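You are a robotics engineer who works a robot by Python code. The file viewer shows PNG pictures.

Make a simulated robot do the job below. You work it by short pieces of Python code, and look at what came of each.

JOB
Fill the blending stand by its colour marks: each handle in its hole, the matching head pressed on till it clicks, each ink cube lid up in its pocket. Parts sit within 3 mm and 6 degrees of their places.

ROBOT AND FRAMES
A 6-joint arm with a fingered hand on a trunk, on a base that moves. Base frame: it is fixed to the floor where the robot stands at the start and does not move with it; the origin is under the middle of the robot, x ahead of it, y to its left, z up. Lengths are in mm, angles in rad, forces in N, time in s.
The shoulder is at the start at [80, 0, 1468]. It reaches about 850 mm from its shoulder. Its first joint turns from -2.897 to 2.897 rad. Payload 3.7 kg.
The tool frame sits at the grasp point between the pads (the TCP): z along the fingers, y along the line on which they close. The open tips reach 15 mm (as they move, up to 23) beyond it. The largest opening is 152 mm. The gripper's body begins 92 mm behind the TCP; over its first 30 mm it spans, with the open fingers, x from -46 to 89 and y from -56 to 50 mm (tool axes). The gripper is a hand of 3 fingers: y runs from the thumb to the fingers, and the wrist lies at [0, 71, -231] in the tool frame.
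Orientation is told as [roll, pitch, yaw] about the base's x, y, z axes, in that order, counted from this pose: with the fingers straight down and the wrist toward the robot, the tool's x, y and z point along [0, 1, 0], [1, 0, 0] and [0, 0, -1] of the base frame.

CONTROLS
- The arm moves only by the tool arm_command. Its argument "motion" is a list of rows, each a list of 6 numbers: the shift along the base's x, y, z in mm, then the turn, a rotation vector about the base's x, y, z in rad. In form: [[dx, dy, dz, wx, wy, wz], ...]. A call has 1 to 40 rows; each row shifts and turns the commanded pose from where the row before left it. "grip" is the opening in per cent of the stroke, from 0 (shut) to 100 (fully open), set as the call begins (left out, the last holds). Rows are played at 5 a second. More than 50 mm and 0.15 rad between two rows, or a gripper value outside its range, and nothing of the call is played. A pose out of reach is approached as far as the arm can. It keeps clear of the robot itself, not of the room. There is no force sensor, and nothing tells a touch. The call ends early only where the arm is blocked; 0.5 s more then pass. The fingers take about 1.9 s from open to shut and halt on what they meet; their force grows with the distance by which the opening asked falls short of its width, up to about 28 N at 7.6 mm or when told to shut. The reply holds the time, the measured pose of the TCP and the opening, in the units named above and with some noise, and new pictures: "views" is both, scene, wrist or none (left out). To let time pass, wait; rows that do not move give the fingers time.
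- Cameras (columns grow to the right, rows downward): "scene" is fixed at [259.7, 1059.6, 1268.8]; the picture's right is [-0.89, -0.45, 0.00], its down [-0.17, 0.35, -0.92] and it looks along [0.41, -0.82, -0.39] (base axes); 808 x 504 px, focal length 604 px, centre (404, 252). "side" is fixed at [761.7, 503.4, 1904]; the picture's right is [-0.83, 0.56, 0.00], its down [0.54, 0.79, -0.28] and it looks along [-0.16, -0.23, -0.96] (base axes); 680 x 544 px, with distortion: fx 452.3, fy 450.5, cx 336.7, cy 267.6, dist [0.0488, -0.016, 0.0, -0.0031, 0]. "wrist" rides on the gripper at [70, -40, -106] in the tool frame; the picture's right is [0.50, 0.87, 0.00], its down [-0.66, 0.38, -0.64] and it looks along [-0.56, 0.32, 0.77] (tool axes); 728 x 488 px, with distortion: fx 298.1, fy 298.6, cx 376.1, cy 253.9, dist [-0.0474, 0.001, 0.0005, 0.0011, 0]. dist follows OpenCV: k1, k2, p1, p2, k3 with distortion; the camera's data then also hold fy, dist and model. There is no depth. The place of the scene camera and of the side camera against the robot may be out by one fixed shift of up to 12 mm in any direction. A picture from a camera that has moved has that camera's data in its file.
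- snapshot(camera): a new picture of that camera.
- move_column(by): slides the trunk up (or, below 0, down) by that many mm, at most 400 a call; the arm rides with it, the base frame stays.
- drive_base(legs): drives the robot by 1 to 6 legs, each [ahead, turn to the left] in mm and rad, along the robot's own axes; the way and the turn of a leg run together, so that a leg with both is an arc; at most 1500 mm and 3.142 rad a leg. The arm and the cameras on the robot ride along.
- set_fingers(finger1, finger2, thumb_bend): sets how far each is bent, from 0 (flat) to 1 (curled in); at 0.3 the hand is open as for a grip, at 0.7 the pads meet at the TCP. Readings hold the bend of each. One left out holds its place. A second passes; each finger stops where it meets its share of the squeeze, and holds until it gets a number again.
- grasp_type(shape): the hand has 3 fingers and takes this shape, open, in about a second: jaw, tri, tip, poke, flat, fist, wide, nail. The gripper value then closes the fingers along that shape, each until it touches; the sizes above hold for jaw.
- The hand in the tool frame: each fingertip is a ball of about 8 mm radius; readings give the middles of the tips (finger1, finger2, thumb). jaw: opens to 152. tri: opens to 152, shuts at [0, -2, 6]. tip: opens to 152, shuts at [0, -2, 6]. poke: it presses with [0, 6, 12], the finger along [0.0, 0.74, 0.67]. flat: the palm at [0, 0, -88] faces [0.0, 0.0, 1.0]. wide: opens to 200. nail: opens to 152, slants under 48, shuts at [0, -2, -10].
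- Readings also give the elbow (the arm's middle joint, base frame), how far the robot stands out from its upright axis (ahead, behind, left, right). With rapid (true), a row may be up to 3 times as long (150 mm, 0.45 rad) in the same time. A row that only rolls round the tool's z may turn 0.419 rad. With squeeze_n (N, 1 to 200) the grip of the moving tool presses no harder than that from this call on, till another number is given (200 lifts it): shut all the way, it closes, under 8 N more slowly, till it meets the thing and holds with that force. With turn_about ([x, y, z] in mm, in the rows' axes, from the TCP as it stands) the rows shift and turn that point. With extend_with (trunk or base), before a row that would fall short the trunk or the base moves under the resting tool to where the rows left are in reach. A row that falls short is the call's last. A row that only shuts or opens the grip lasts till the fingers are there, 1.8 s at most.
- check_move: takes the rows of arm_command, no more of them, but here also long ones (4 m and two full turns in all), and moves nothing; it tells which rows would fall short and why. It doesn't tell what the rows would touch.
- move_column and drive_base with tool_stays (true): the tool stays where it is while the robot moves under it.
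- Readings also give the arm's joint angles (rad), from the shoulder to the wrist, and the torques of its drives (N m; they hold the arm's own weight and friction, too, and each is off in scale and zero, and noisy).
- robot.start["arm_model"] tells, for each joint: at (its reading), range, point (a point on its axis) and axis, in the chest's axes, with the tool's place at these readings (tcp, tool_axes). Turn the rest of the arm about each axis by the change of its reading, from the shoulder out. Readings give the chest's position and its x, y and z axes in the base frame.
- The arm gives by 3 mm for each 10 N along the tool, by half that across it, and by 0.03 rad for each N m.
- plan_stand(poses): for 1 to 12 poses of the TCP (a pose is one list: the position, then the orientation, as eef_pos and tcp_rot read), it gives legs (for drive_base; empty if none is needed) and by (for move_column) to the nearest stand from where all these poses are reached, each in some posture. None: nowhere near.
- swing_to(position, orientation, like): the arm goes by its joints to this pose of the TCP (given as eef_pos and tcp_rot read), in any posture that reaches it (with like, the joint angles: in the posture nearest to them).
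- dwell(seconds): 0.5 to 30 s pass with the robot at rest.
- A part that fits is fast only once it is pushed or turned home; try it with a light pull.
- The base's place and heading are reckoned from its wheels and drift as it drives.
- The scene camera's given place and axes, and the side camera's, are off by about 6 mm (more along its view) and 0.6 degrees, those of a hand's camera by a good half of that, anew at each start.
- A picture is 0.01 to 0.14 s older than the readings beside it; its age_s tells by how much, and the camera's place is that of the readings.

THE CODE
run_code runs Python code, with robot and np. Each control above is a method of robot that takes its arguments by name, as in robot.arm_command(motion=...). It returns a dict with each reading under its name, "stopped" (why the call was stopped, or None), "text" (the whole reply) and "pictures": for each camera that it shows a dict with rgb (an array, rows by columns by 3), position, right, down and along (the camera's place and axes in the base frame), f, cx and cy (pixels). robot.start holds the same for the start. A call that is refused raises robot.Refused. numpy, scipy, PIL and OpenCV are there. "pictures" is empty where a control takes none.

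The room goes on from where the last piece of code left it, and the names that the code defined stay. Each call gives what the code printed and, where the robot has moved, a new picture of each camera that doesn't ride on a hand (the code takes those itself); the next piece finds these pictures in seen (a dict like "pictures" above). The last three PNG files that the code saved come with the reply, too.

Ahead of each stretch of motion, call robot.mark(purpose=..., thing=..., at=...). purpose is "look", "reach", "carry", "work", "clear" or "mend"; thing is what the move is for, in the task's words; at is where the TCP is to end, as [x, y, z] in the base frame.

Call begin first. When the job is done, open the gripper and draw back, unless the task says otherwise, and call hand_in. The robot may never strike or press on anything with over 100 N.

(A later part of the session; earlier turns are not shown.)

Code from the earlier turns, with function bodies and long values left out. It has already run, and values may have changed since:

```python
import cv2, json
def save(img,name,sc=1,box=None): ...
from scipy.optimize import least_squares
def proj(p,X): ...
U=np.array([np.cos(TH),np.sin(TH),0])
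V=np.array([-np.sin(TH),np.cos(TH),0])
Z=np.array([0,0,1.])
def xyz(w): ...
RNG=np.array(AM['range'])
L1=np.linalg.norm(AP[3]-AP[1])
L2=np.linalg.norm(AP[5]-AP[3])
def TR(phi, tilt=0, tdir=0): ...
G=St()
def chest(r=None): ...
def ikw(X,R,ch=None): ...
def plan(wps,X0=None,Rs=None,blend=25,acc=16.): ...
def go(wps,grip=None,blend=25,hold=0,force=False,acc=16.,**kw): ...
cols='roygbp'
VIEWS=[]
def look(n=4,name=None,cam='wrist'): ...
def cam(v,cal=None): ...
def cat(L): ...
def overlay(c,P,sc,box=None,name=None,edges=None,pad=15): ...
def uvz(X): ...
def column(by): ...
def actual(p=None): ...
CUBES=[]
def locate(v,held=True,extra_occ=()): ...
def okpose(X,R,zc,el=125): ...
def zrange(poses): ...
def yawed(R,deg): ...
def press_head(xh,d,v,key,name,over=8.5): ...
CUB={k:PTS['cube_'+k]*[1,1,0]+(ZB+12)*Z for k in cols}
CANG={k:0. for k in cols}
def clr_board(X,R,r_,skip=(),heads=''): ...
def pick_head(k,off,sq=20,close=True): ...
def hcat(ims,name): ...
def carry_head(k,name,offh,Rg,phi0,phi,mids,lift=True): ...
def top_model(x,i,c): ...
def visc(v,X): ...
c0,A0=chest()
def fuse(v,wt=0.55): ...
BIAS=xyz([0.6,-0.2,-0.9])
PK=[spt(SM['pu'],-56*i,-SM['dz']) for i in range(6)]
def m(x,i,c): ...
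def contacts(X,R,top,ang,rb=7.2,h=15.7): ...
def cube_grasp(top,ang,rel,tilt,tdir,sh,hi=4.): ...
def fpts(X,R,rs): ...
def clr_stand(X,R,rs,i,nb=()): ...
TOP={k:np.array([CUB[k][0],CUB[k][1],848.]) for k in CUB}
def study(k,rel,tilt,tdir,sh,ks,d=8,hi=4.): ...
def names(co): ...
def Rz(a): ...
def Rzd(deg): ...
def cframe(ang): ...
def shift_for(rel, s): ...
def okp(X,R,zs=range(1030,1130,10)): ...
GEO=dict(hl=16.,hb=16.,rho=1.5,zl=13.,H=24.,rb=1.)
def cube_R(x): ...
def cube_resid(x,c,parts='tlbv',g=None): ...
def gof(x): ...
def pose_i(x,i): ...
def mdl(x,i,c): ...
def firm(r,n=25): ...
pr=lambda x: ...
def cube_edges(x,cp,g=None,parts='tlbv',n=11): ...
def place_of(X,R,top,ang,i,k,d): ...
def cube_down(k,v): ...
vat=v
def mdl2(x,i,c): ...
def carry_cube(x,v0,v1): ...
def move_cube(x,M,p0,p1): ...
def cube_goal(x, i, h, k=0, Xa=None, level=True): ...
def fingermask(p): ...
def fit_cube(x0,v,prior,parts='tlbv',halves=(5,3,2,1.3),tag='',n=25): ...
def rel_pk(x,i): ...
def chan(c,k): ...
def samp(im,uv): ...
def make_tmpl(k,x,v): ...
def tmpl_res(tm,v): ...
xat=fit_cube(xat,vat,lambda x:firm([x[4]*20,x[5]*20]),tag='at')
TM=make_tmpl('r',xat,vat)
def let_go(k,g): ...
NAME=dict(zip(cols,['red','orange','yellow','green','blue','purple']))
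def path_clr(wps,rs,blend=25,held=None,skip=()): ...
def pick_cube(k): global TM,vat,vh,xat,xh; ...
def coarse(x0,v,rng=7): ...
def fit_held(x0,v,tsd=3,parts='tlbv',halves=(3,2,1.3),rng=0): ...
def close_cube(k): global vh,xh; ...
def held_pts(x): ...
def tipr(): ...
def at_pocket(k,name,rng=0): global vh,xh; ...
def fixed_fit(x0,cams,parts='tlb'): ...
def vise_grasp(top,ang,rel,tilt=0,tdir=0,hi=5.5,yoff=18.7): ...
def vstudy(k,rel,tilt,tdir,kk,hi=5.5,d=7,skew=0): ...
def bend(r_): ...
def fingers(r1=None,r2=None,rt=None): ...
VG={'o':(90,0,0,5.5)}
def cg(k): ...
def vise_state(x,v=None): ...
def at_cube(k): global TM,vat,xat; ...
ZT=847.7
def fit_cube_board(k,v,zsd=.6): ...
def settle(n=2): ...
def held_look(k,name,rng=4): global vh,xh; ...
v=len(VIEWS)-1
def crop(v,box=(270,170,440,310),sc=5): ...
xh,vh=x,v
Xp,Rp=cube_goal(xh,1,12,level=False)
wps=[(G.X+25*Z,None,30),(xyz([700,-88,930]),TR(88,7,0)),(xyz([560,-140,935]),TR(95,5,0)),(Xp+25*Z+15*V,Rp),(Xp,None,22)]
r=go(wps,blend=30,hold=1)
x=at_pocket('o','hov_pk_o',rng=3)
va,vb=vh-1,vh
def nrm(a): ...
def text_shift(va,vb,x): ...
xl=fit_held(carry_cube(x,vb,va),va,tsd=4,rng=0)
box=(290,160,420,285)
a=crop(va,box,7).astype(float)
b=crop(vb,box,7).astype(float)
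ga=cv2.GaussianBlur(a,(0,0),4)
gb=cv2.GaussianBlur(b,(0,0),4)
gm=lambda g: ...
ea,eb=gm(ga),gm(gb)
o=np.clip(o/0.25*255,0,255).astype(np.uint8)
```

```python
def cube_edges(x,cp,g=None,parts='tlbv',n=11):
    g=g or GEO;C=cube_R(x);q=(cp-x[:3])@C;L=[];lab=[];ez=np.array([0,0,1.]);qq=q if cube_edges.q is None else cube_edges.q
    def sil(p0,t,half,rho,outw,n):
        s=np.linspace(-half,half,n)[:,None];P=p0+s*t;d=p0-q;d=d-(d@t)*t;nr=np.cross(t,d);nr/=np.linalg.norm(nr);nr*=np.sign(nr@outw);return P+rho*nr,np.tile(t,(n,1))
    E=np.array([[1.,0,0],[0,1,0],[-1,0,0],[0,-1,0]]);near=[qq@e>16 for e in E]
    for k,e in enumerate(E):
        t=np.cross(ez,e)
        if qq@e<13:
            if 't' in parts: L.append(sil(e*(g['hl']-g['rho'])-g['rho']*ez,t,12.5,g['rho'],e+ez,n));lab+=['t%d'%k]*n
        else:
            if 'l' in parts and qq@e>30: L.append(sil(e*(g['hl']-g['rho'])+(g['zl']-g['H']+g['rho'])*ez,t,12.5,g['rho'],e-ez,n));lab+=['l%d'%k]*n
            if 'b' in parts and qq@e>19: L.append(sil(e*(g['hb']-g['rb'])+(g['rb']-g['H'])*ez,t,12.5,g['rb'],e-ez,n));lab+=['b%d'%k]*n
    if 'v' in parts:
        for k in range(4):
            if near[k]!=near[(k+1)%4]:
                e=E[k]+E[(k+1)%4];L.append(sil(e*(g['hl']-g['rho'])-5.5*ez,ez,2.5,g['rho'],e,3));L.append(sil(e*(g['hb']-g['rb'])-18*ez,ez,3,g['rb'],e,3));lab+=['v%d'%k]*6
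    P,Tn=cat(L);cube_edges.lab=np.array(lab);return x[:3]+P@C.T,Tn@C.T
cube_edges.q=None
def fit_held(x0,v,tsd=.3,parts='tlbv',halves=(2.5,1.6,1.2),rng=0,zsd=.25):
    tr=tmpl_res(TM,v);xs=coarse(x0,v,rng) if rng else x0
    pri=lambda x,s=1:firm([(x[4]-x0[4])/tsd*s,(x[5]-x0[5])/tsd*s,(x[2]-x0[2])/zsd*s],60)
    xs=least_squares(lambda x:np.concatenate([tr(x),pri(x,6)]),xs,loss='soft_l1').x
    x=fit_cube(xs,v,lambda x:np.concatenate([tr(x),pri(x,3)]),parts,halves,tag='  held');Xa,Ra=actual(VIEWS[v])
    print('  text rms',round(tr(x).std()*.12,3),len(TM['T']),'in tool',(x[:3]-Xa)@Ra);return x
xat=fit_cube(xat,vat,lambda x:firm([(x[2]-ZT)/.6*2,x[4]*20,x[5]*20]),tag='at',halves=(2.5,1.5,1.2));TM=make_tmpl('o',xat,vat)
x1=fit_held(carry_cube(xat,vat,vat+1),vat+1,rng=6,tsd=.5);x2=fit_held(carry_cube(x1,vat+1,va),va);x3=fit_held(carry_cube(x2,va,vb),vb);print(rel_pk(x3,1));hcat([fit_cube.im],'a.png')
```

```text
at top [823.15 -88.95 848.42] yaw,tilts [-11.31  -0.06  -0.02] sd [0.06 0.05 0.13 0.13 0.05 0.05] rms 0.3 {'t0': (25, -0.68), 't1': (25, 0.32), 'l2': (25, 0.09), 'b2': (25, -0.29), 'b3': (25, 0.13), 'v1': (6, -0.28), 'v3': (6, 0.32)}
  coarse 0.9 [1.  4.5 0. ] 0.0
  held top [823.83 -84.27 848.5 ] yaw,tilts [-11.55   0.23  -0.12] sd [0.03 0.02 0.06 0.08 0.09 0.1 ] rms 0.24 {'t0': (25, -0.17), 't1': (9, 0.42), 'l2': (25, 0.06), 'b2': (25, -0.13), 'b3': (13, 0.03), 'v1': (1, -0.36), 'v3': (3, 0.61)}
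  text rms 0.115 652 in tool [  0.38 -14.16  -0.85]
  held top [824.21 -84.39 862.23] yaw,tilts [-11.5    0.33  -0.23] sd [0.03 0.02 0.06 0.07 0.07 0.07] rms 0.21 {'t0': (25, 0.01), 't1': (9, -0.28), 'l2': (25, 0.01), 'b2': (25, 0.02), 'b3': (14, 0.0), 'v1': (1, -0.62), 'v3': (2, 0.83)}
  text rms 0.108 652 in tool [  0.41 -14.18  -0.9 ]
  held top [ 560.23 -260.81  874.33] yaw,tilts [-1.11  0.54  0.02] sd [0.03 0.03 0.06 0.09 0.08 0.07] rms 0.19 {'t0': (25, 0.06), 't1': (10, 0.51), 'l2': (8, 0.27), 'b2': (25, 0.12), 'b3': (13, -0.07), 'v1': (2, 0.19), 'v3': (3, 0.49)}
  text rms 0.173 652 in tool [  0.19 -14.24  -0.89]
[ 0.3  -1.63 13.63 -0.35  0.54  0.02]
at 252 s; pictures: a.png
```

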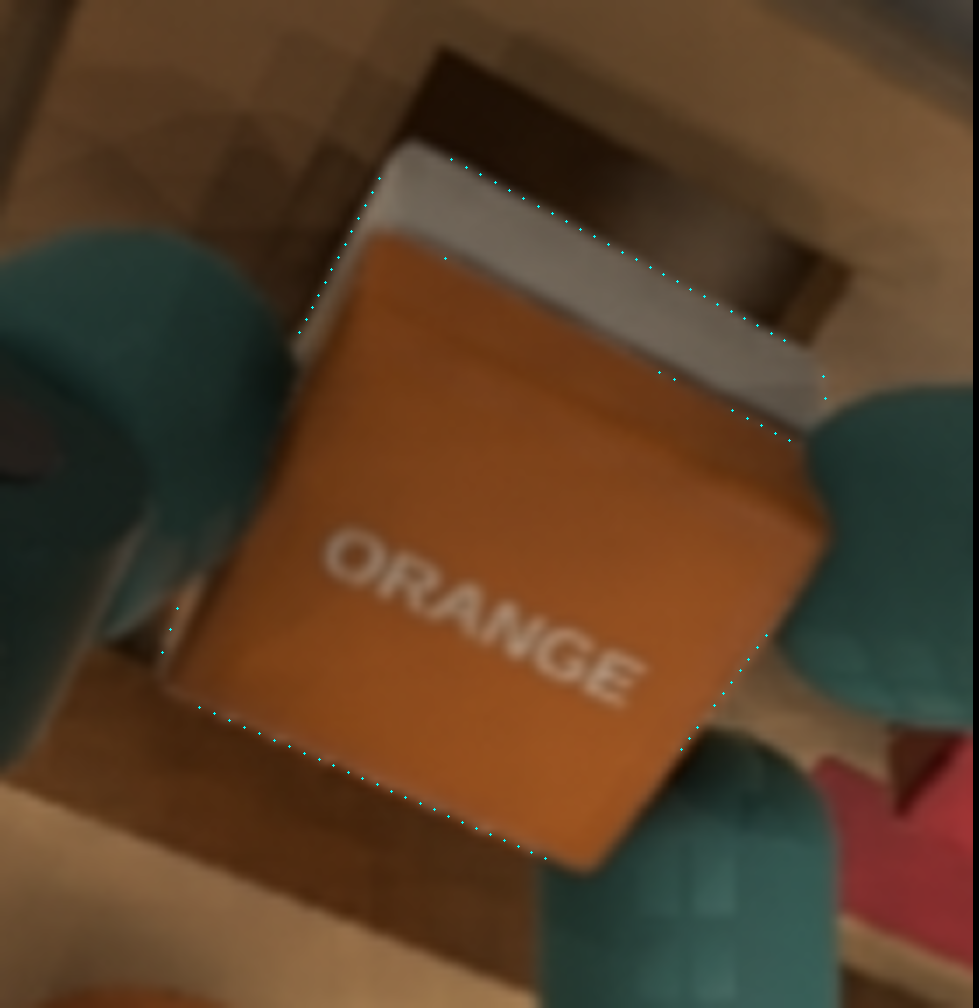

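```python
xh,vh=x3,vb
def insert(k,d,tol=.5):
    i=cols.index(k)
    Xp,Rp=cube_goal(xh,i,2.3,level=False);go([(Xp,Rp,10)],hold=1)
    at_pocket.parts='tlbv';x=at_pocket(k,'rim_pk_'+k);im1=at_pocket.im;e=rel_pk(x,i)
    if np.abs(e[:2]).max()>1.6 or abs(e[3])>1.5 or e[2]<.8: print('not lowering');return False
    Xq,Rq=cube_goal(xh,i,e[2]-.6,level=False);Xp,Rp=cube_goal(xh,i,-d,level=False)
    print('clearance',clr_stand(Xp+(actual()[0]-G.X),Rp,tipr(),i,list(CUBES)))
    go(([(Xq,Rq,2)] if np.abs(e[:2]).max()>tol else [])+[(Xp,Rp,3.5)],blend=0,hold=1)
    at_pocket.parts='tlv';x=at_pocket(k,'in_pk_'+k);at_pocket.parts='tlbv';print(G.last['fingertips']);hcat([im1[::1,100:950],at_pocket.im[:,100:950]] if isinstance(im1,np.ndarray) else [im1.crop((100,0,950,1050)),at_pocket.im.crop((100,0,950,1050))],'a.png');return True
insert('o',6)
```

```text
t 253.0 stop None uvz [ 558.6  -245.55  862.3 ] err [-0.49 -2.08 -0.09] rot err [-0.08  0.02 -0.3 ] gap 30.5 chest z 1330.9
locate 112 [ 0.44  0.25 -1.29  0.25 -2.94  0.4 ] n 182 rms 0.25 cmd err [ 0.08 -1.39 -0.  ]
  held top [ 558.82 -259.1   863.25] yaw,tilts [-1.09  0.5   0.04] sd [0.03 0.03 0.06 0.09 0.08 0.07] rms 0.23 {'t0': (25, -0.0), 't1': (13, 0.46), 'l2': (10, 0.21), 'b2': (25, 0.05), 'b3': (13, -0.05), 'v1': (1, -0.38), 'v3': (3, 0.79)}
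  text rms 0.175 652 in tool [  0.2  -14.24  -0.9 ]
slip [-0.01 -0.    0.  ] [ 0.02 -0.   -0.02] | rel pocket [-1.14  0.05  2.55 -0.32  0.5   0.04]
clearance {'step': 6.0, 'plate': 2.2, 'tool': 11.0, 'nb0': 5.2}
t 254.1 stop None uvz [ 560.82 -244.83  854.2 ] err [ 0.67 -1.3   0.36] rot err [ 0.02  0.08 -0.22] gap 30.5 chest z 1330.9
locate 113 [-0.5   1.24  0.3  -0.08 -1.88 -0.14] n 170 rms 0.25 cmd err [ 0.5  -1.49 -0.21]
  held top [ 560.4  -259.22  854.48] yaw,tilts [-0.75  0.37 -0.02] sd [0.03 0.04 0.07 0.09 0.1  0.09] rms 0.42 {'t0': (25, -0.07), 't1': (13, 0.43), 'l2': (24, 0.14), 'v1': (2, 0.14), 'v3': (3, 0.74)}
  text rms 0.169 652 in tool [  0.2  -14.2   -0.87]
slip [ 0.    0.03 -0.02] [-0.09 -0.07 -0.01] | rel pocket [ 0.47 -0.11 -6.22  0.01  0.37 -0.02]
[[13.4, 7.0, 6.3], [-11.9, 6.4, 6.1], [-0.5, -36.4, 6.7]]
at 254 s; pictures: scene, side, a.png
```

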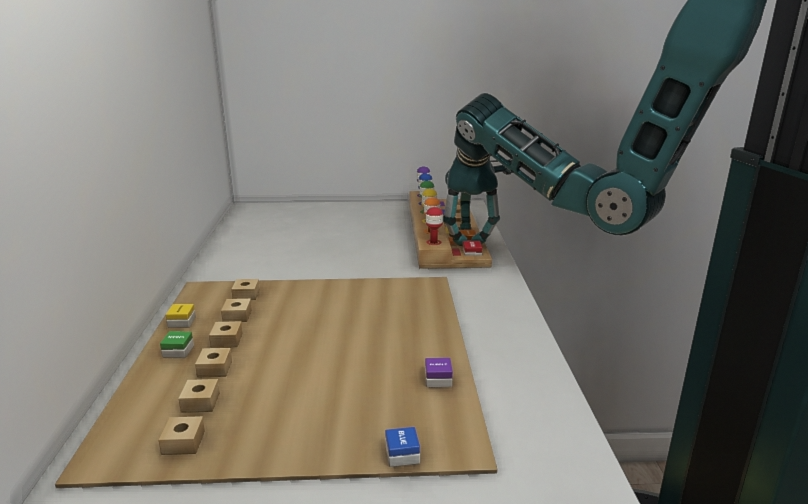

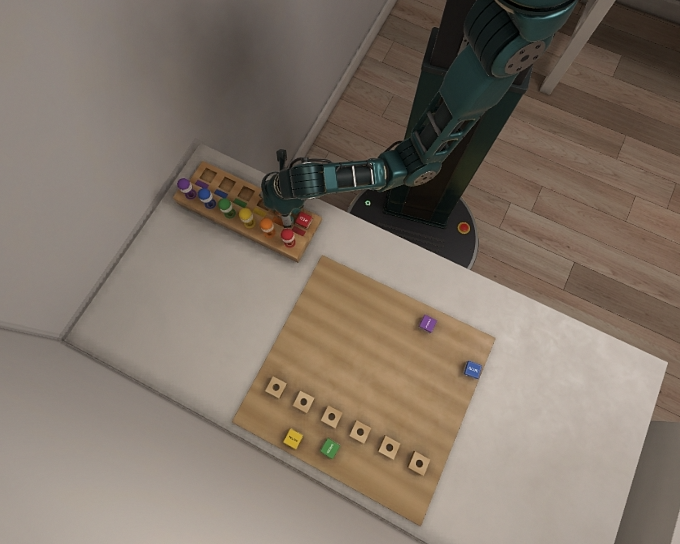

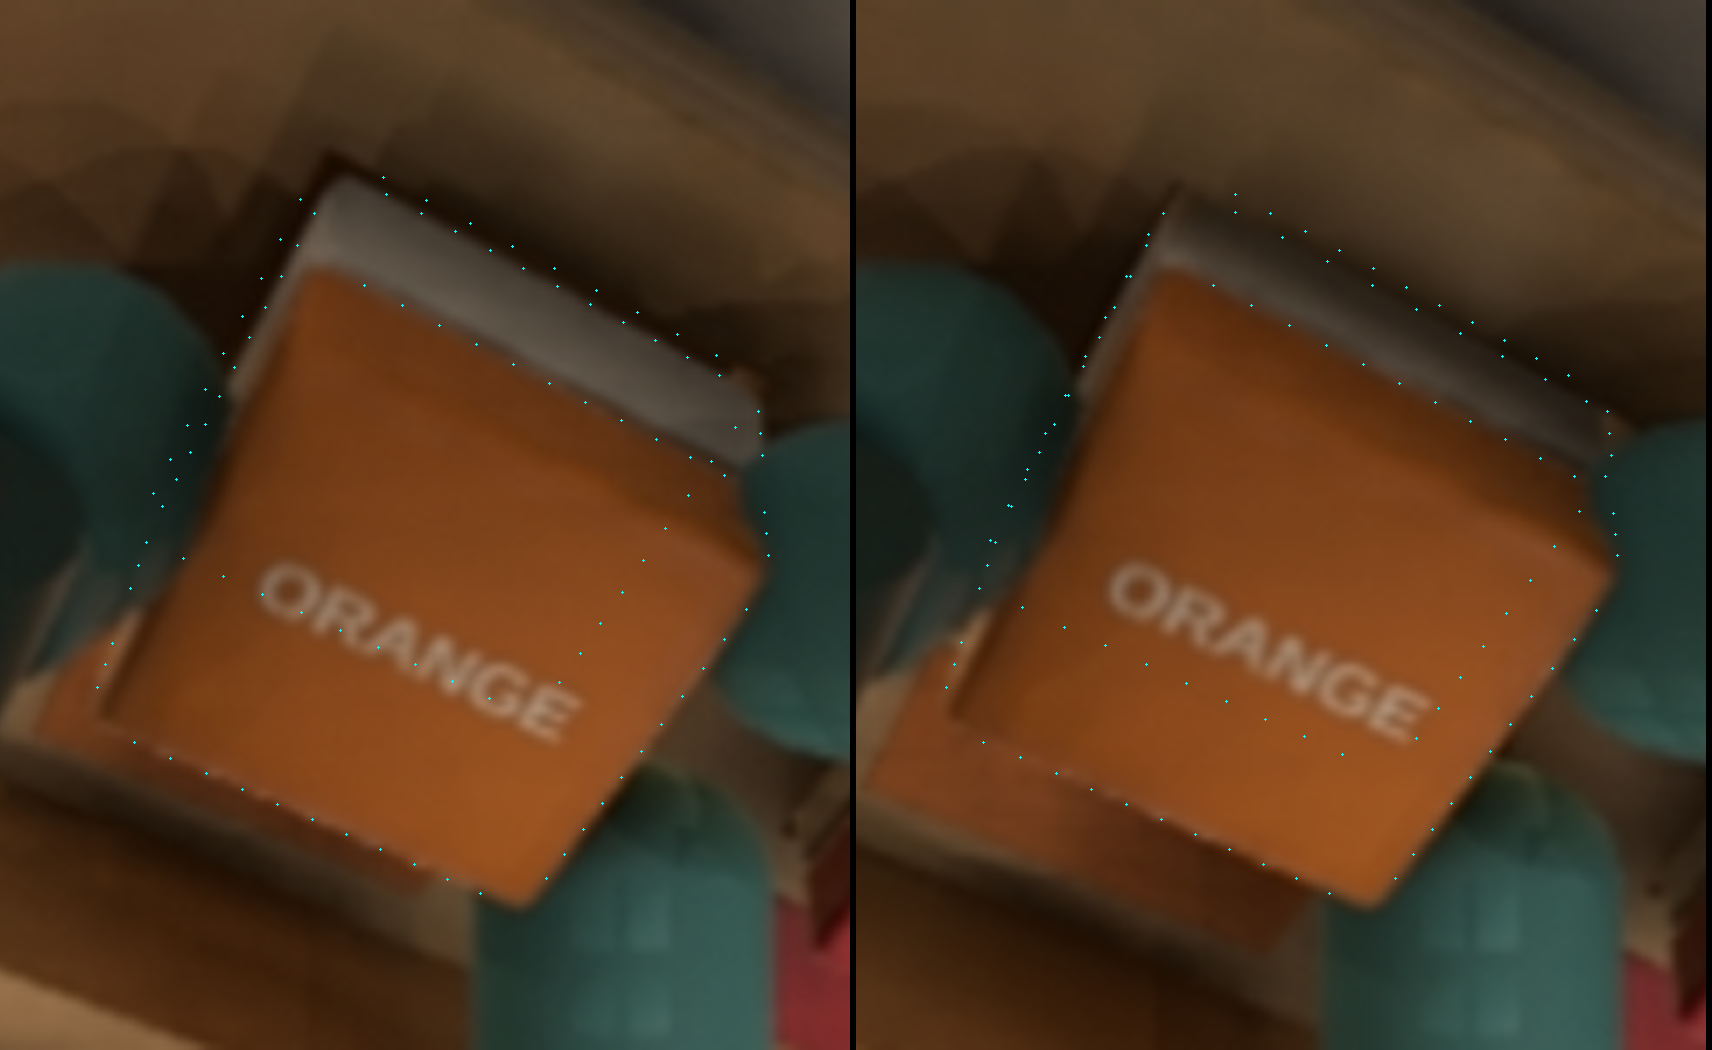

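```python
def let_go(k,rs=(18.5,18.5,47)):
    i=cols.index(k);robot.mark(purpose='clear',thing=NAME[k]+' ink cube',at=(G.X+40*Z).tolist());fingers(*rs);CUBES.append(i);CUB.pop(k,None)
    look(4,'rel_cube_'+k);v=len(VIEWS)-1;fuse(v);locate(v,False)
    x0=np.array([*(xh[:3]*[1,1,0]+(PK[i][2]-8+GEO['H'])*Z),xh[3],0,0]);x=fit_held(x0,v,parts='tlv',tsd=1.5,zsd=2,rng=2);print('SEAT',k,rel_pk(x,i));vise_state(x,v);hcat([fit_cube.im],'a.png')
let_go('o')
for rel in (160,165,168,170,172,-175,-172,-170):
    for tdir in (0,-20,20):
        for tilt in np.arange(2,14,.5):
            X,R=vise_grasp(TOP['y'],CANG['y']+(rel-180 if rel>0 else rel+180),180,tilt,tdir,4.5)
            z_=okp(X,R,range(1050,1110,10))
            if len(z_)>=2:
                q=ikw(X,R,(c0*[1,1,0]+z_[0]*Z,A0));print(rel,tdir,tilt,z_,q);break
```

```text
t 255.2 stop None uvz [ 560.87 -244.75  854.5 ] err [ 0.72 -1.22  0.66] rot err [ 0.03 -0.05 -0.1 ] gap 45.6 chest z 1330.9
[[16.0, 9.8, 6.2], [-16.8, 9.7, 5.9], [-0.2, -49.1, 6.2]] [0.64, 0.64, 0.49] [18.8 19.4 49.1]
locate 114 [-0.45  1.2   0.28 -0.02 -1.6  -0.03] n 165 rms 0.26 cmd err [ 0.53 -1.43 -0.01]
  coarse 0.96 [-0.  -0.5  0. ] 0.0
  held top [ 560.24 -259.62  852.83] yaw,tilts [-0.31  0.47 -0.14] sd [0.05 0.05 0.1  0.11 0.16 0.17] rms 0.27 {'t0': (23, -0.01), 't1': (25, 0.24), 'l2': (25, 0.09), 'v1': (2, -0.56), 'v3': (6, -0.03)}
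  text rms 0.14 652 in tool [  0.39 -14.66   0.99]
SEAT o [ 0.36 -0.46 -7.87  0.46  0.47 -0.14]
balls in cube frame [-15.67  24.39  -5.35  17.13  24.35  -5.15   0.64 -34.48  -4.95]
160 0 7.5 [1060, 1070] [ 0.18  1.38  0.    0.45 -0.31 -1.06 -2.73]
160 -20 9.5 [1050, 1060, 1070, 1080] [ 0.15  1.39  0.    0.46 -0.38 -1.07 -2.72]
160 20 7.0 [1060, 1070] [ 0.19  1.38  0.    0.45 -0.26 -1.06 -2.74]
165 0 7.0 [1050, 1060, 1070, 1080, 1090, 1100] [ 0.19  1.38  0.    0.49 -0.22 -1.08 -2.85]
165 -20 8.0 [1050, 1060, 1070, 1080] [ 0.17  1.39  0.    0.46 -0.28 -1.07 -2.84]
165 20 6.5 [1050, 1060, 1070, 1080] [ 0.21  1.4   0.    0.45 -0.17 -1.07 -2.86]
168 0 6.5 [1050, 1060, 1070, 1080, 1090] [ 0.2   1.39  0.    0.47 -0.17 -1.07 -2.92]
168 -20 7.5 [1050, 1060, 1070, 1080, 1090] [ 0.19  1.39  0.    0.47 -0.22 -1.07 -2.91]
168 20 6.5 [1050, 1060, 1070, 1080, 1090, 1100] [ 0.22  1.39  0.    0.48 -0.12 -1.07 -2.92]
170 0 6.5 [1070, 1080, 1090, 1100] [ 0.21  1.35  0.    0.5  -0.14 -1.04 -2.96]
170 -20 7.0 [1050, 1060, 1070, 1080] [ 0.19  1.4   0.    0.46 -0.18 -1.06 -2.96]
-175 20 7.0 [1080, 1090] [ 0.28  1.34  0.    0.46  0.18 -1.01  2.96]
-172 0 6.5 [1050, 1060, 1070, 1080, 1090] [ 0.27  1.39  0.    0.47  0.17 -1.07  2.91]
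-172 -20 6.5 [1050, 1060, 1070, 1080, 1090, 1100] [ 0.26  1.39  0.    0.48  0.13 -1.07  2.92]
-172 20 7.5 [1050, 1060, 1070, 1080, 1090] [ 0.29  1.39  0.    0.46  0.23 -1.06  2.9 ]
-170 0 7.0 [1050, 1060, 1070, 1080, 1090, 1100] [ 0.28  1.38  0.    0.5   0.21 -1.08  2.87]
-170 -20 6.5 [1050, 1060, 1070, 1080, 1090] [ 0.26  1.4   0.    0.46  0.16 -1.07  2.87]
-170 20 8.0 [1050, 1060, 1070, 1080, 1090] [ 0.3   1.39  0.    0.47  0.27 -1.07  2.86]
at 255 s; pictures: scene, side, a.png
```

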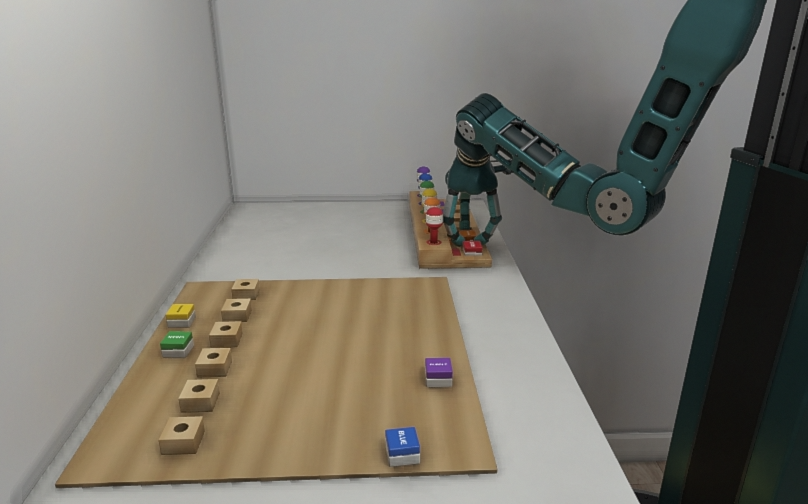

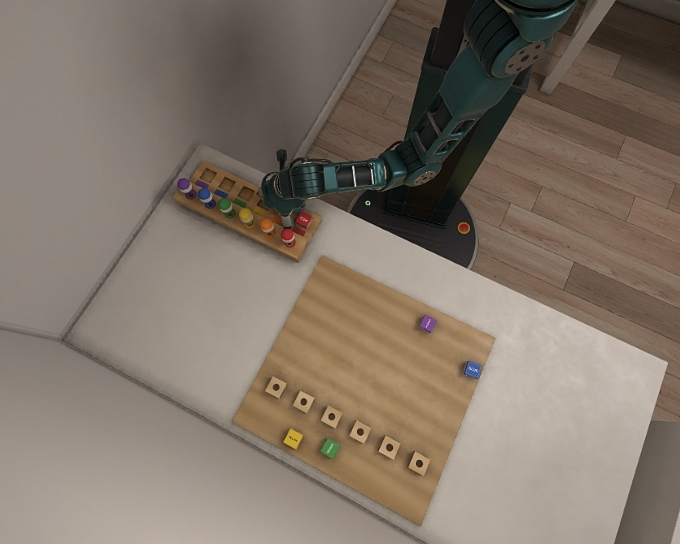

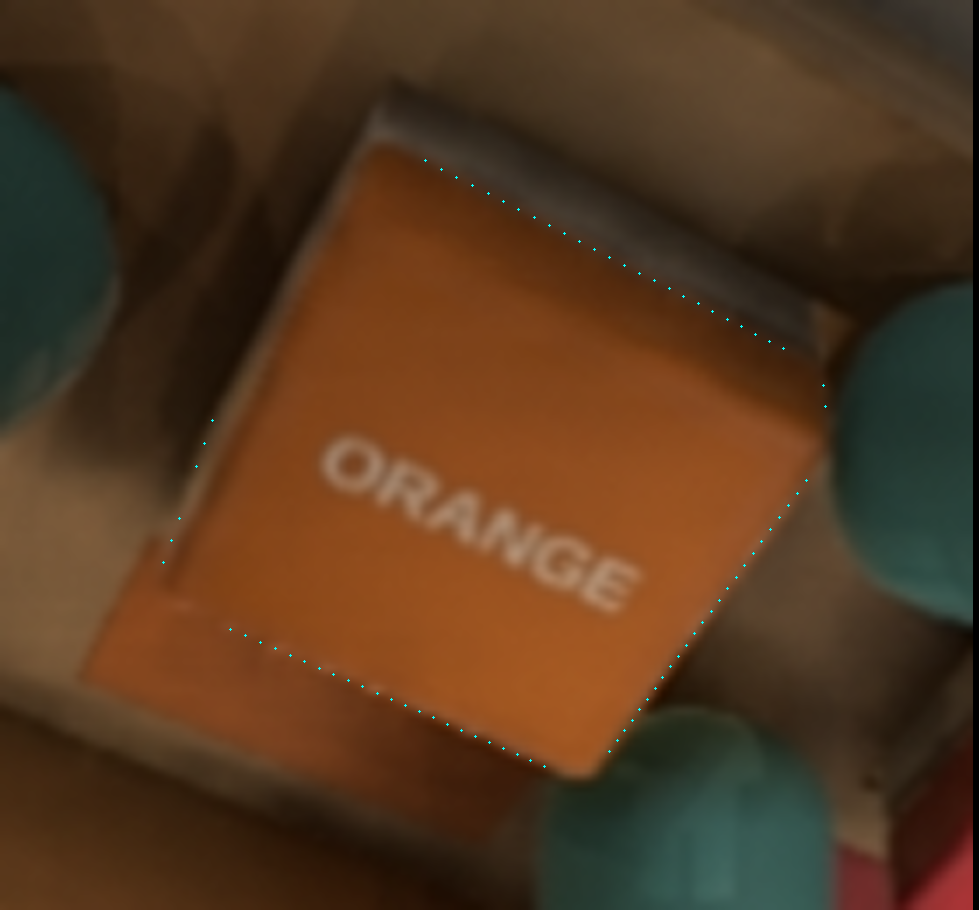

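```python
print(RNG[6],L1+L2)
ims=[]
for vi in (33,71):
    c_=cam(vi);P=np.array([xyz([u_,v_,821.5]) for u_ in (1060,1070,1080,1090) for v_ in np.arange(-60,200,4)])
    P=P[((P-c_['position'])@c_['along'])>20];uv=proj(c_,P);P=P[(uv[:,0]>0)&(uv[:,0]<728)&(uv[:,1]>0)&(uv[:,1]<488)]
    ims.append(overlay(c_,P,2,box=(0,0,728,488)))
hcat(ims[:1],'a.png');hcat(ims[1:],'b.png')
def skew_grasp(top,ang,phi,tilt,tdir,hi,ct):
    # ct: where the cube's centre is to stand in the tool's x,y
    R=TR(phi,tilt,tdir);ex=R[:,0]*[1,1,0];ey=R[:,1]*[1,1,0]
    X=top-ct[0]*ex/np.linalg.norm(ex)-ct[1]*ey/np.linalg.norm(ey)-R@[0,0,6.];zt=(X+R@[0,-37,6.])[2]
    return X+Z*(top[2]-hi-zt),R
TOP['y'][2]=ZT;TOP['g'][2]=ZT
for phi in (168,169,170):
  for tilt in (6.5,7,7.5,8):
    X,R=skew_grasp(TOP['y'],CANG['y'],phi,tilt,0,3.8,(-6.3,-17.5));ch=(c0*[1,1,0]+1095*Z,A0)
    P,rad=fpts(X,R,(12,20,47));print(phi,tilt,uvz(X),ikw(X,R,ch),ikw(X+40*Z,R,ch)[[3,6]],'wall',round((1083-P@U-rad).min(),1),'low',(P[[0,23,46],2]-ZT))
```

```text
[-3.  3.] 607.1383420413564
168 6.5 [1005.71   11.2   845.76] [ 0.23  1.32  0.    0.48 -0.12 -0.99 -2.95] [ 0.49 -2.96] wall 13.8 low [-8.81 -8.6  -2.69]
168 7 [1005.66   11.2   845.44] [ 0.23  1.29  0.    0.53 -0.12 -1.01 -2.95] [ 0.54 -2.96] wall 14.4 low [-9.19 -8.96 -2.61]
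168 7.5 [1005.61   11.2   845.12] [ 0.23  1.27  0.    0.57 -0.11 -1.02 -2.95] [ 0.58 -2.96] wall 14.8 low [-9.57 -9.33 -2.52]
168 8 [1005.56   11.21  844.8 ] [ 0.23  1.26  0.    0.61 -0.11 -1.03 -2.96] [ 0.62 -2.97] wall 15.1 low [-9.95 -9.7  -2.44]
169 6.5 [1005.75   10.87  845.75] [ 0.23  1.31  0.    0.48 -0.1  -0.99 -2.97] [ 0.5  -2.98] wall 13.6 low [-8.8  -8.65 -2.69]
169 7 [1005.7    10.88  845.43] [ 0.23  1.29  0.    0.53 -0.1  -1.01 -2.98] [ 0.54 -2.98] wall 14.1 low [-9.19 -9.02 -2.6 ]
169 7.5 [1005.65   10.88  845.11] [ 0.23  1.27  0.    0.57 -0.1  -1.02 -2.98] [ 0.58 -2.99] wall 14.6 low [-9.57 -9.39 -2.52]
169 8 [1005.6    10.88  844.79] [ 0.23  1.25  0.    0.61 -0.1  -1.03 -2.98] [ 0.62 -2.99] wall 14.8 low [-9.95 -9.76 -2.43]
170 6.5 [1005.8    10.55  845.74] [ 0.23  1.31  0.    0.49 -0.09 -0.99 -3.  ] [ 0.5  -3.01] wall 13.3 low [-8.8  -8.7  -2.69]
170 7 [1005.75   10.56  845.41] [ 0.23  1.29  0.    0.53 -0.08 -1.01 -3.  ] [ 0.55 -3.01] wall 13.9 low [-9.18 -9.07 -2.6 ]
170 7.5 [1005.7    10.56  845.09] [ 0.23  1.27  0.    0.57 -0.08 -1.02 -3.  ] [ 0.59 -3.01] wall 14.3 low [-9.56 -9.45 -2.51]
170 8 [1005.65   10.56  844.77] [ 0.23  1.25  0.    0.61 -0.08 -1.03 -3.  ] [ 0.62 -3.01] wall 14.6 low [-9.94 -9.82 -2.43]
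at 255 s; pictures: a.png, b.png
```

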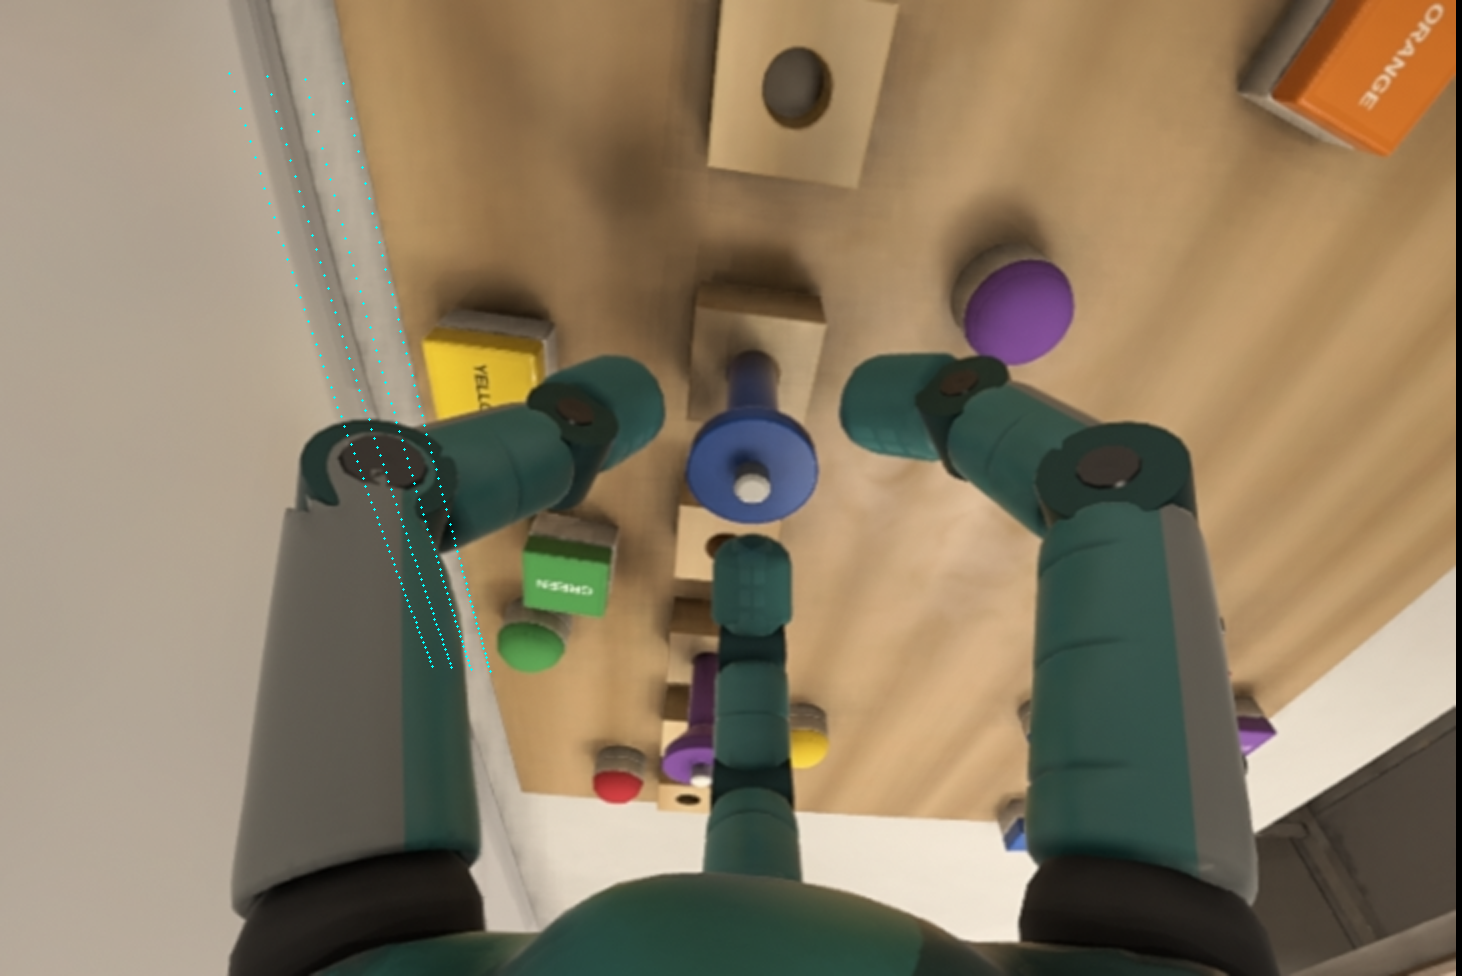

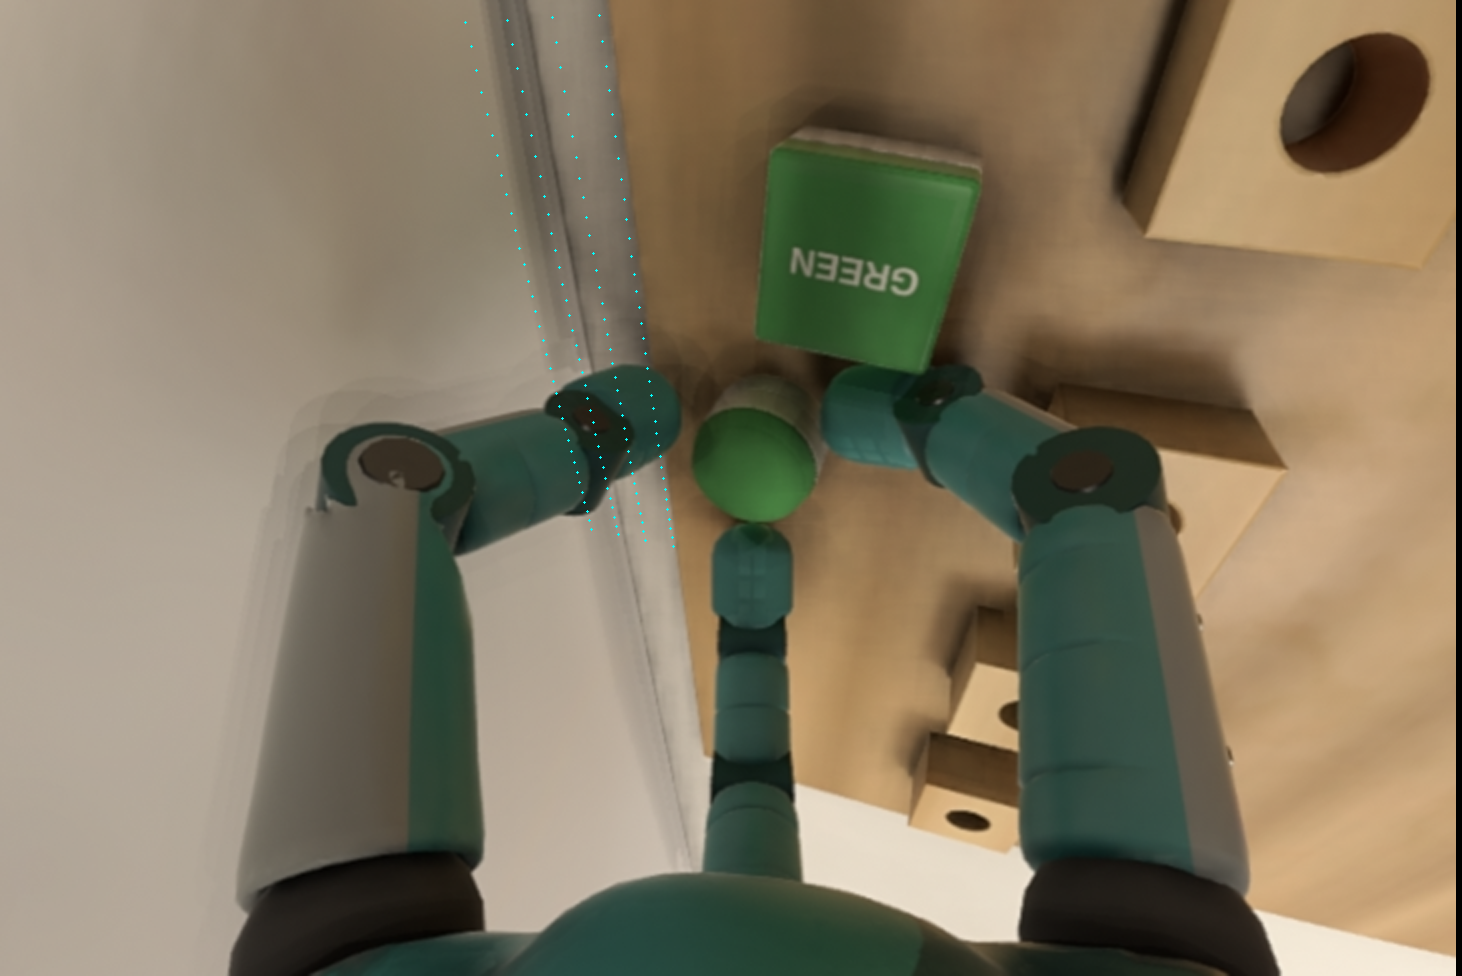

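```python
SG={'y':(168.3,6.5,0,4.9,(-6.3,-18.5))}
def cg(k): return skew_grasp(TOP[k],CANG[k],*SG[k]) if k in SG else vise_grasp(TOP[k],CANG[k],*VG[k])
Xg,Rg=cg('y');zc=chest()[0][2];dz=zc-1095;Xu=Xg+(40+dz)*Z-BIAS;print(uvz(Xg),dz)
wps=[(G.X+22*Z+1.*V,None,20),(G.X+70*Z+1.*V,None),(xyz([640,-190,1010]),TR(103,3,0)),(xyz([860,-40,1090]),TR(145,6,0)),(Xu,Rg)]
b=path_clr(wps,tipr(),25,skip='o')
rows,Ps,Qs=plan(wps,blend=25);cm=robot.check_move(motion=rows.tolist());print(cm['text'])
```

```text
[1004.74   11.3   844.66] 235.9000000000001
17 rows ([], 192) {'step': (3.2, 0), 'tool': (5.5, 1), 'wall': (14.6, 17), 'board': (231.4, 11), 'cubes': (3.7, 0)}
every row is in reach
fingertips at the last pose, as now bent (base frame): [[871.0, 476.0, 1114.0], [861.0, 509.0, 1115.0], [921.0, 510.0, 1121.0]]
at 255 s; pictures: scene, side
```

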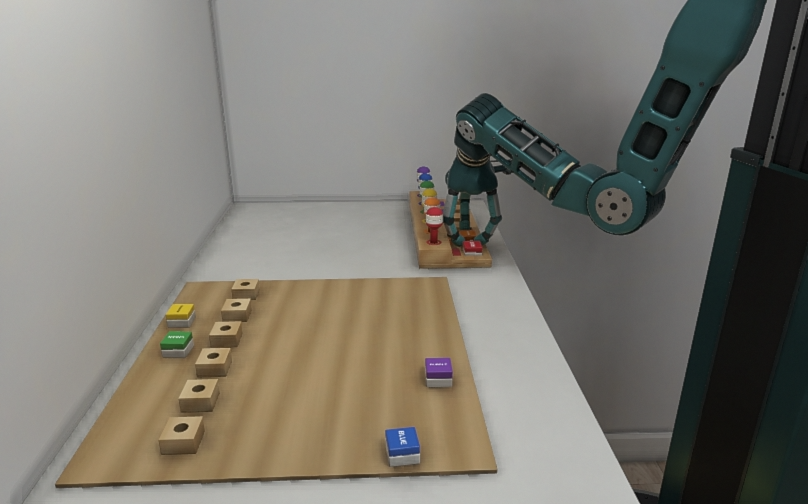

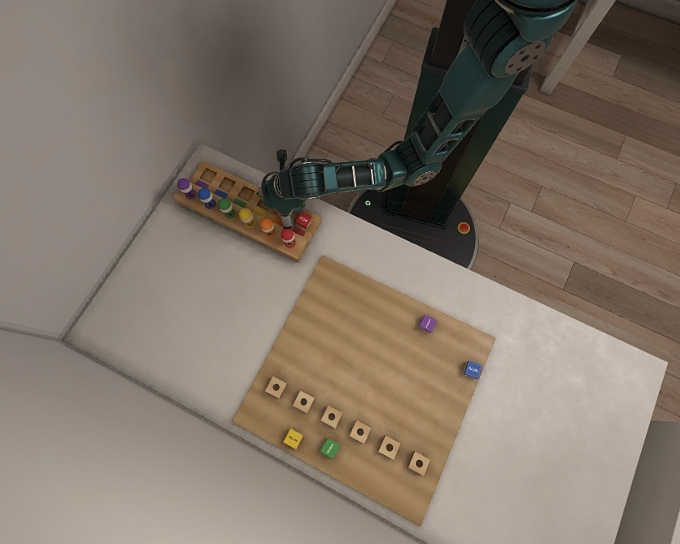

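```python
wps=[(G.X+20*Z+1.*V-2*U,None,20),(G.X+70*Z+1.*V-6*U,None),(xyz([640,-190,1010]),TR(103,3,0)),(xyz([860,-40,1090]),TR(145,6,0)),(Xu-15*U,Rg),(Xu,Rg,20)]
b=path_clr(wps,tipr(),25,skip='o')
robot.mark(purpose='reach',thing='yellow ink cube',at=Xg.tolist())
r=go(wps,blend=25);assert not r['stopped']
r=column(-dz);print(r['text'][:700])
Xg,Rg,Xa=pick_cube('y');hcat([fit_cube.im],'a.png');save(VIEWS[-1]['rgb'],'b.png',2)
```

```text
17 rows ([], 193) {'step': (3.2, 0), 'tool': (6.6, 1), 'wall': (14.6, 17), 'board': (231.4, 11), 'cubes': (3.7, 0)}
t 259.2 stop None uvz [1005.56   10.19 1121.4 ] err [ 1.42 -1.32 -0.06] rot err [ 0.1  -0.14  0.1 ] gap 45.9 chest z 1330.9
t 262.9 stop None uvz [1005.18    9.71  885.9 ] err [ 1.04 -1.8   0.34] rot err [ 0.01 -0.05 -0.02] gap 45.9 chest z 1097.7
time: 262.9
eef_pos: [875.3, 494.3, 885.9]
tcp_rot: [-0.023, 0.112, -2.843]
finger_gap: 45.9
shape: fingers
bend: [0.64, 0.64, 0.49]
fingertips: [[16.0, 9.8, 6.2], [-16.8, 9.7, 5.9], [0.2, -47.8, 6.0]]
joint angles: [0.23, 1.367, 0.0, 0.508, -0.106, -1.072, -2.971]
joint torques: [0.32, 19.17, -0.04, 5.05, -0.15, 0.64, -0.04]
elbow: [553.1, 348.5, 1063.6]
trunk travel left (down, up): [-456.0, 384.0]
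robot x, y, heading: [181.9, 148.5, 0.681]
stands out: [831.0, 268.0, 304.0, 304.0]
chest position: [180.6, 148.2, 1097.7]
chest axes: [[0.7764, 0.6302, 0.0002], [-0.6302, 0.7764, 0.0], [-0.0001, -0.0001, 1.0]]
y top [1024.74   13.46  847.53] yaw,tilts [-1.15  0.02 -0.  ] sd [0.05 0.07 0.16 0.18 0.05 0.05] rms 0.27 {'t0': (25, -0.36), 't1': (25, 0.09), 't2': (25, -0.1), 'l3': (25, 0.25), 'b3': (25, -0.05), 'v2': (6, 0.15), 'v3': (6, -0.02)}
move [ -1.06   0.89 -40.39] [ 0. -0. -0.]
at 263 s; pictures: scene, side, a.png, b.png
```

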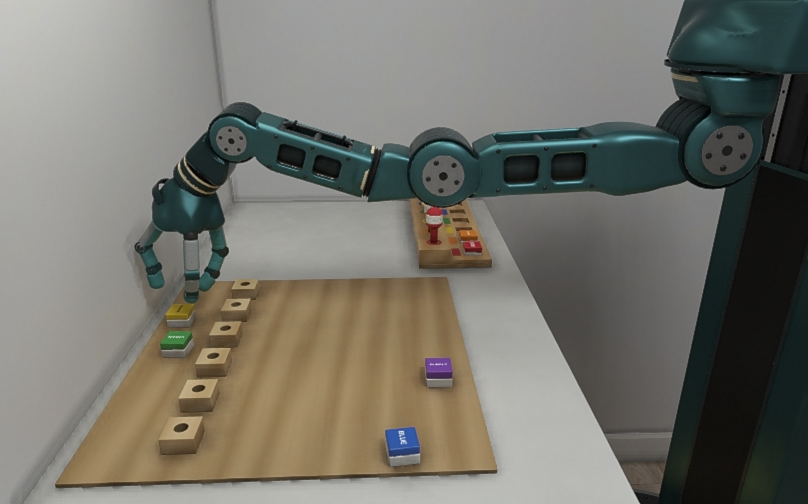

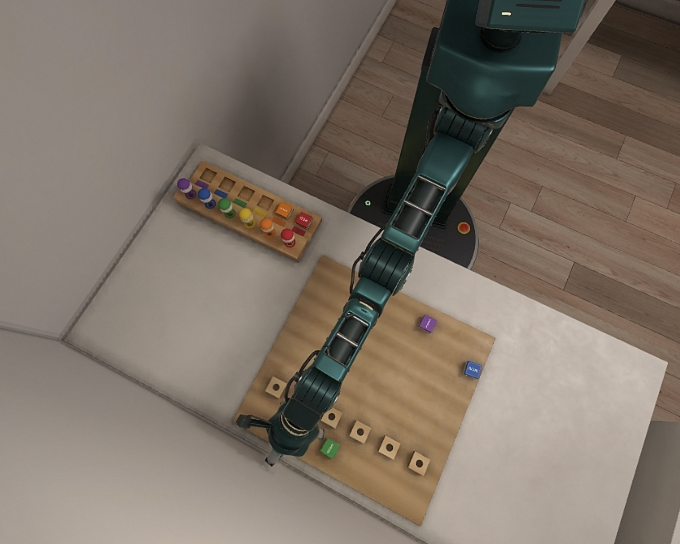

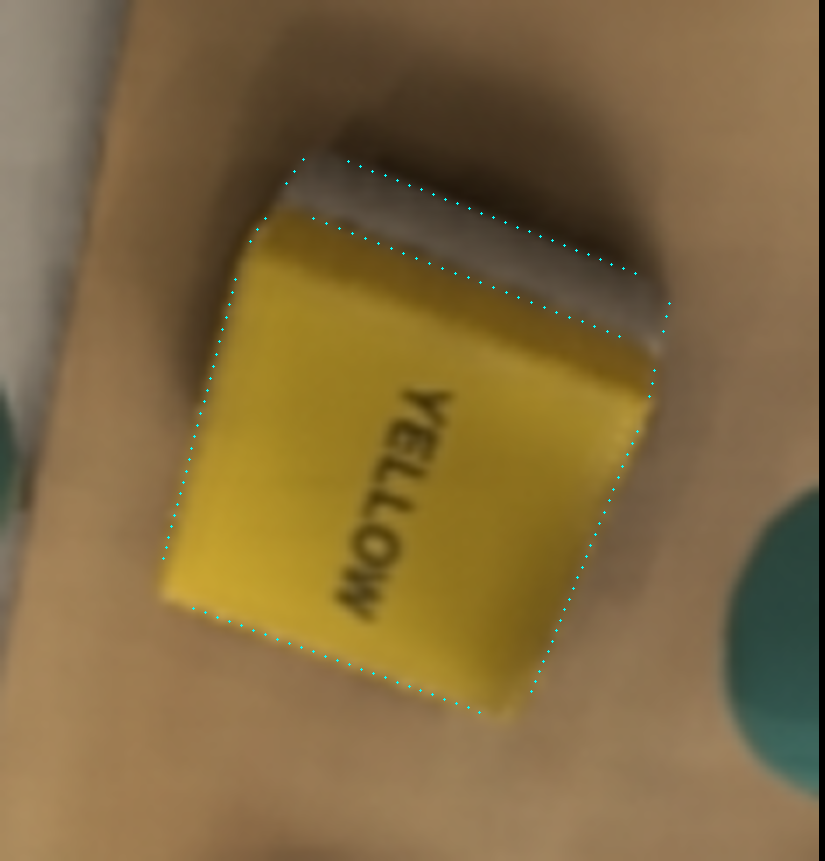

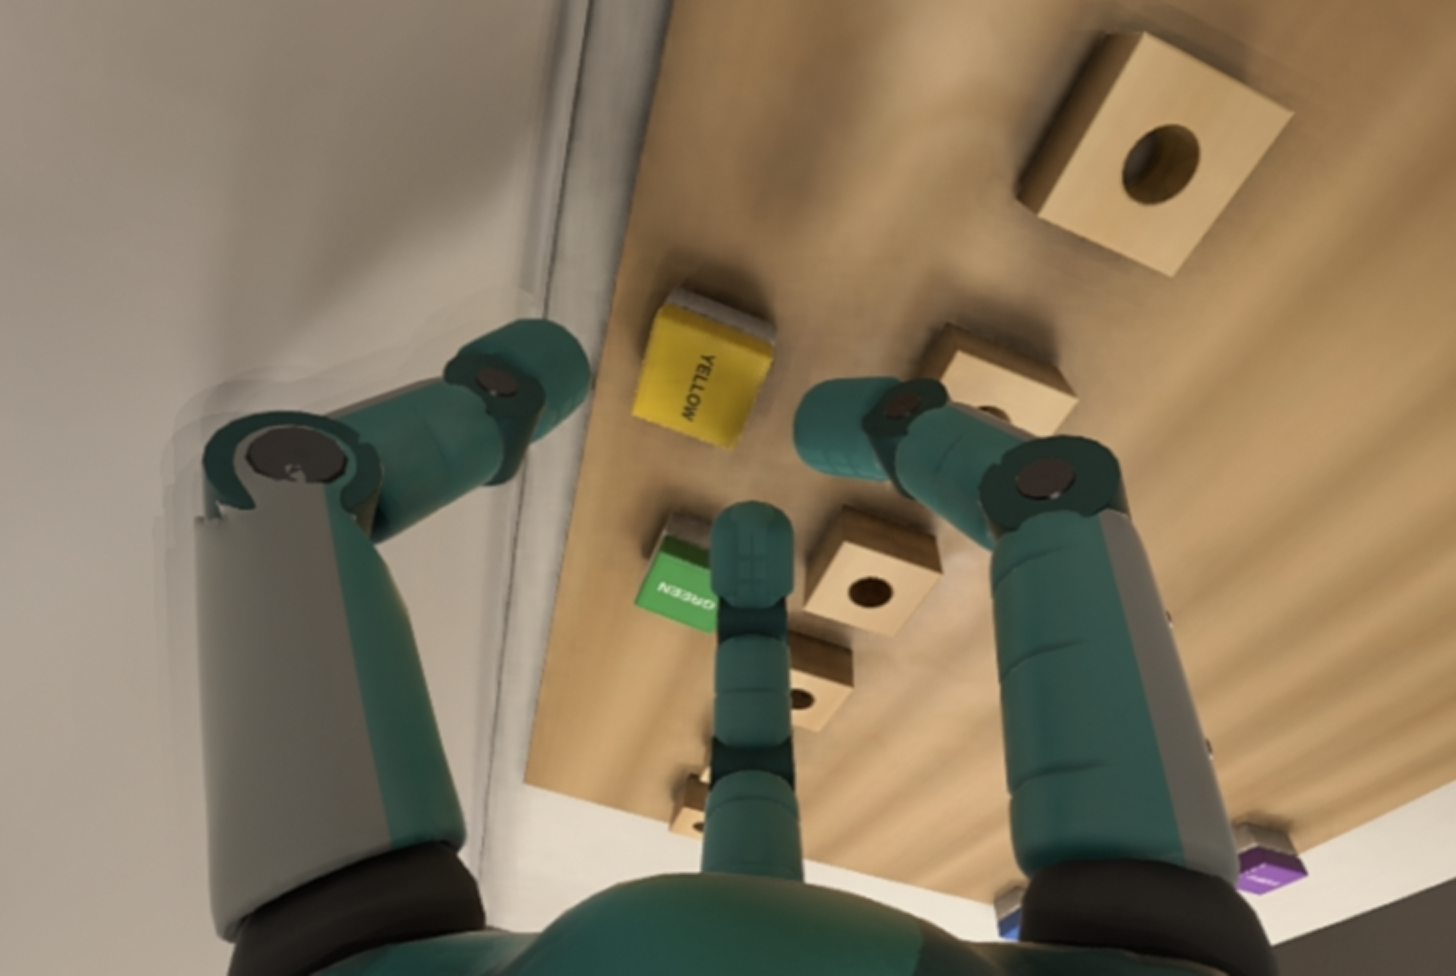

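```python
r=go([(G.X+Xg-Xa+.9*Z,Rg,22)],hold=1)
P=at_cube('y');hcat([fit_cube.im],'a.png')
```

```text
t 264.0 stop None uvz [1004.58   10.27  846.7 ] err [ 1.5  -2.12  0.63] rot err [ 0.01 -0.05 -0.02] gap 45.9 chest z 1097.7
at top [1023.69   14.11  848.05] yaw,tilts [-1.56  0.03 -0.01] sd [0.05 0.07 0.13 0.14 0.05 0.05] rms 0.27 {'t0': (24, -0.85), 't1': (25, 0.22), 't2': (23, -0.04), 'l3': (25, 0.11), 'b3': (25, 0.05), 'v2': (5, 0.65), 'v3': (6, 0.73)}
balls in cube frame [-31.38 -16.86 -10.03 -25.61  15.41  -8.96  27.69 -11.41  -3.1 ]
at 264 s; pictures: scene, side, a.png
```

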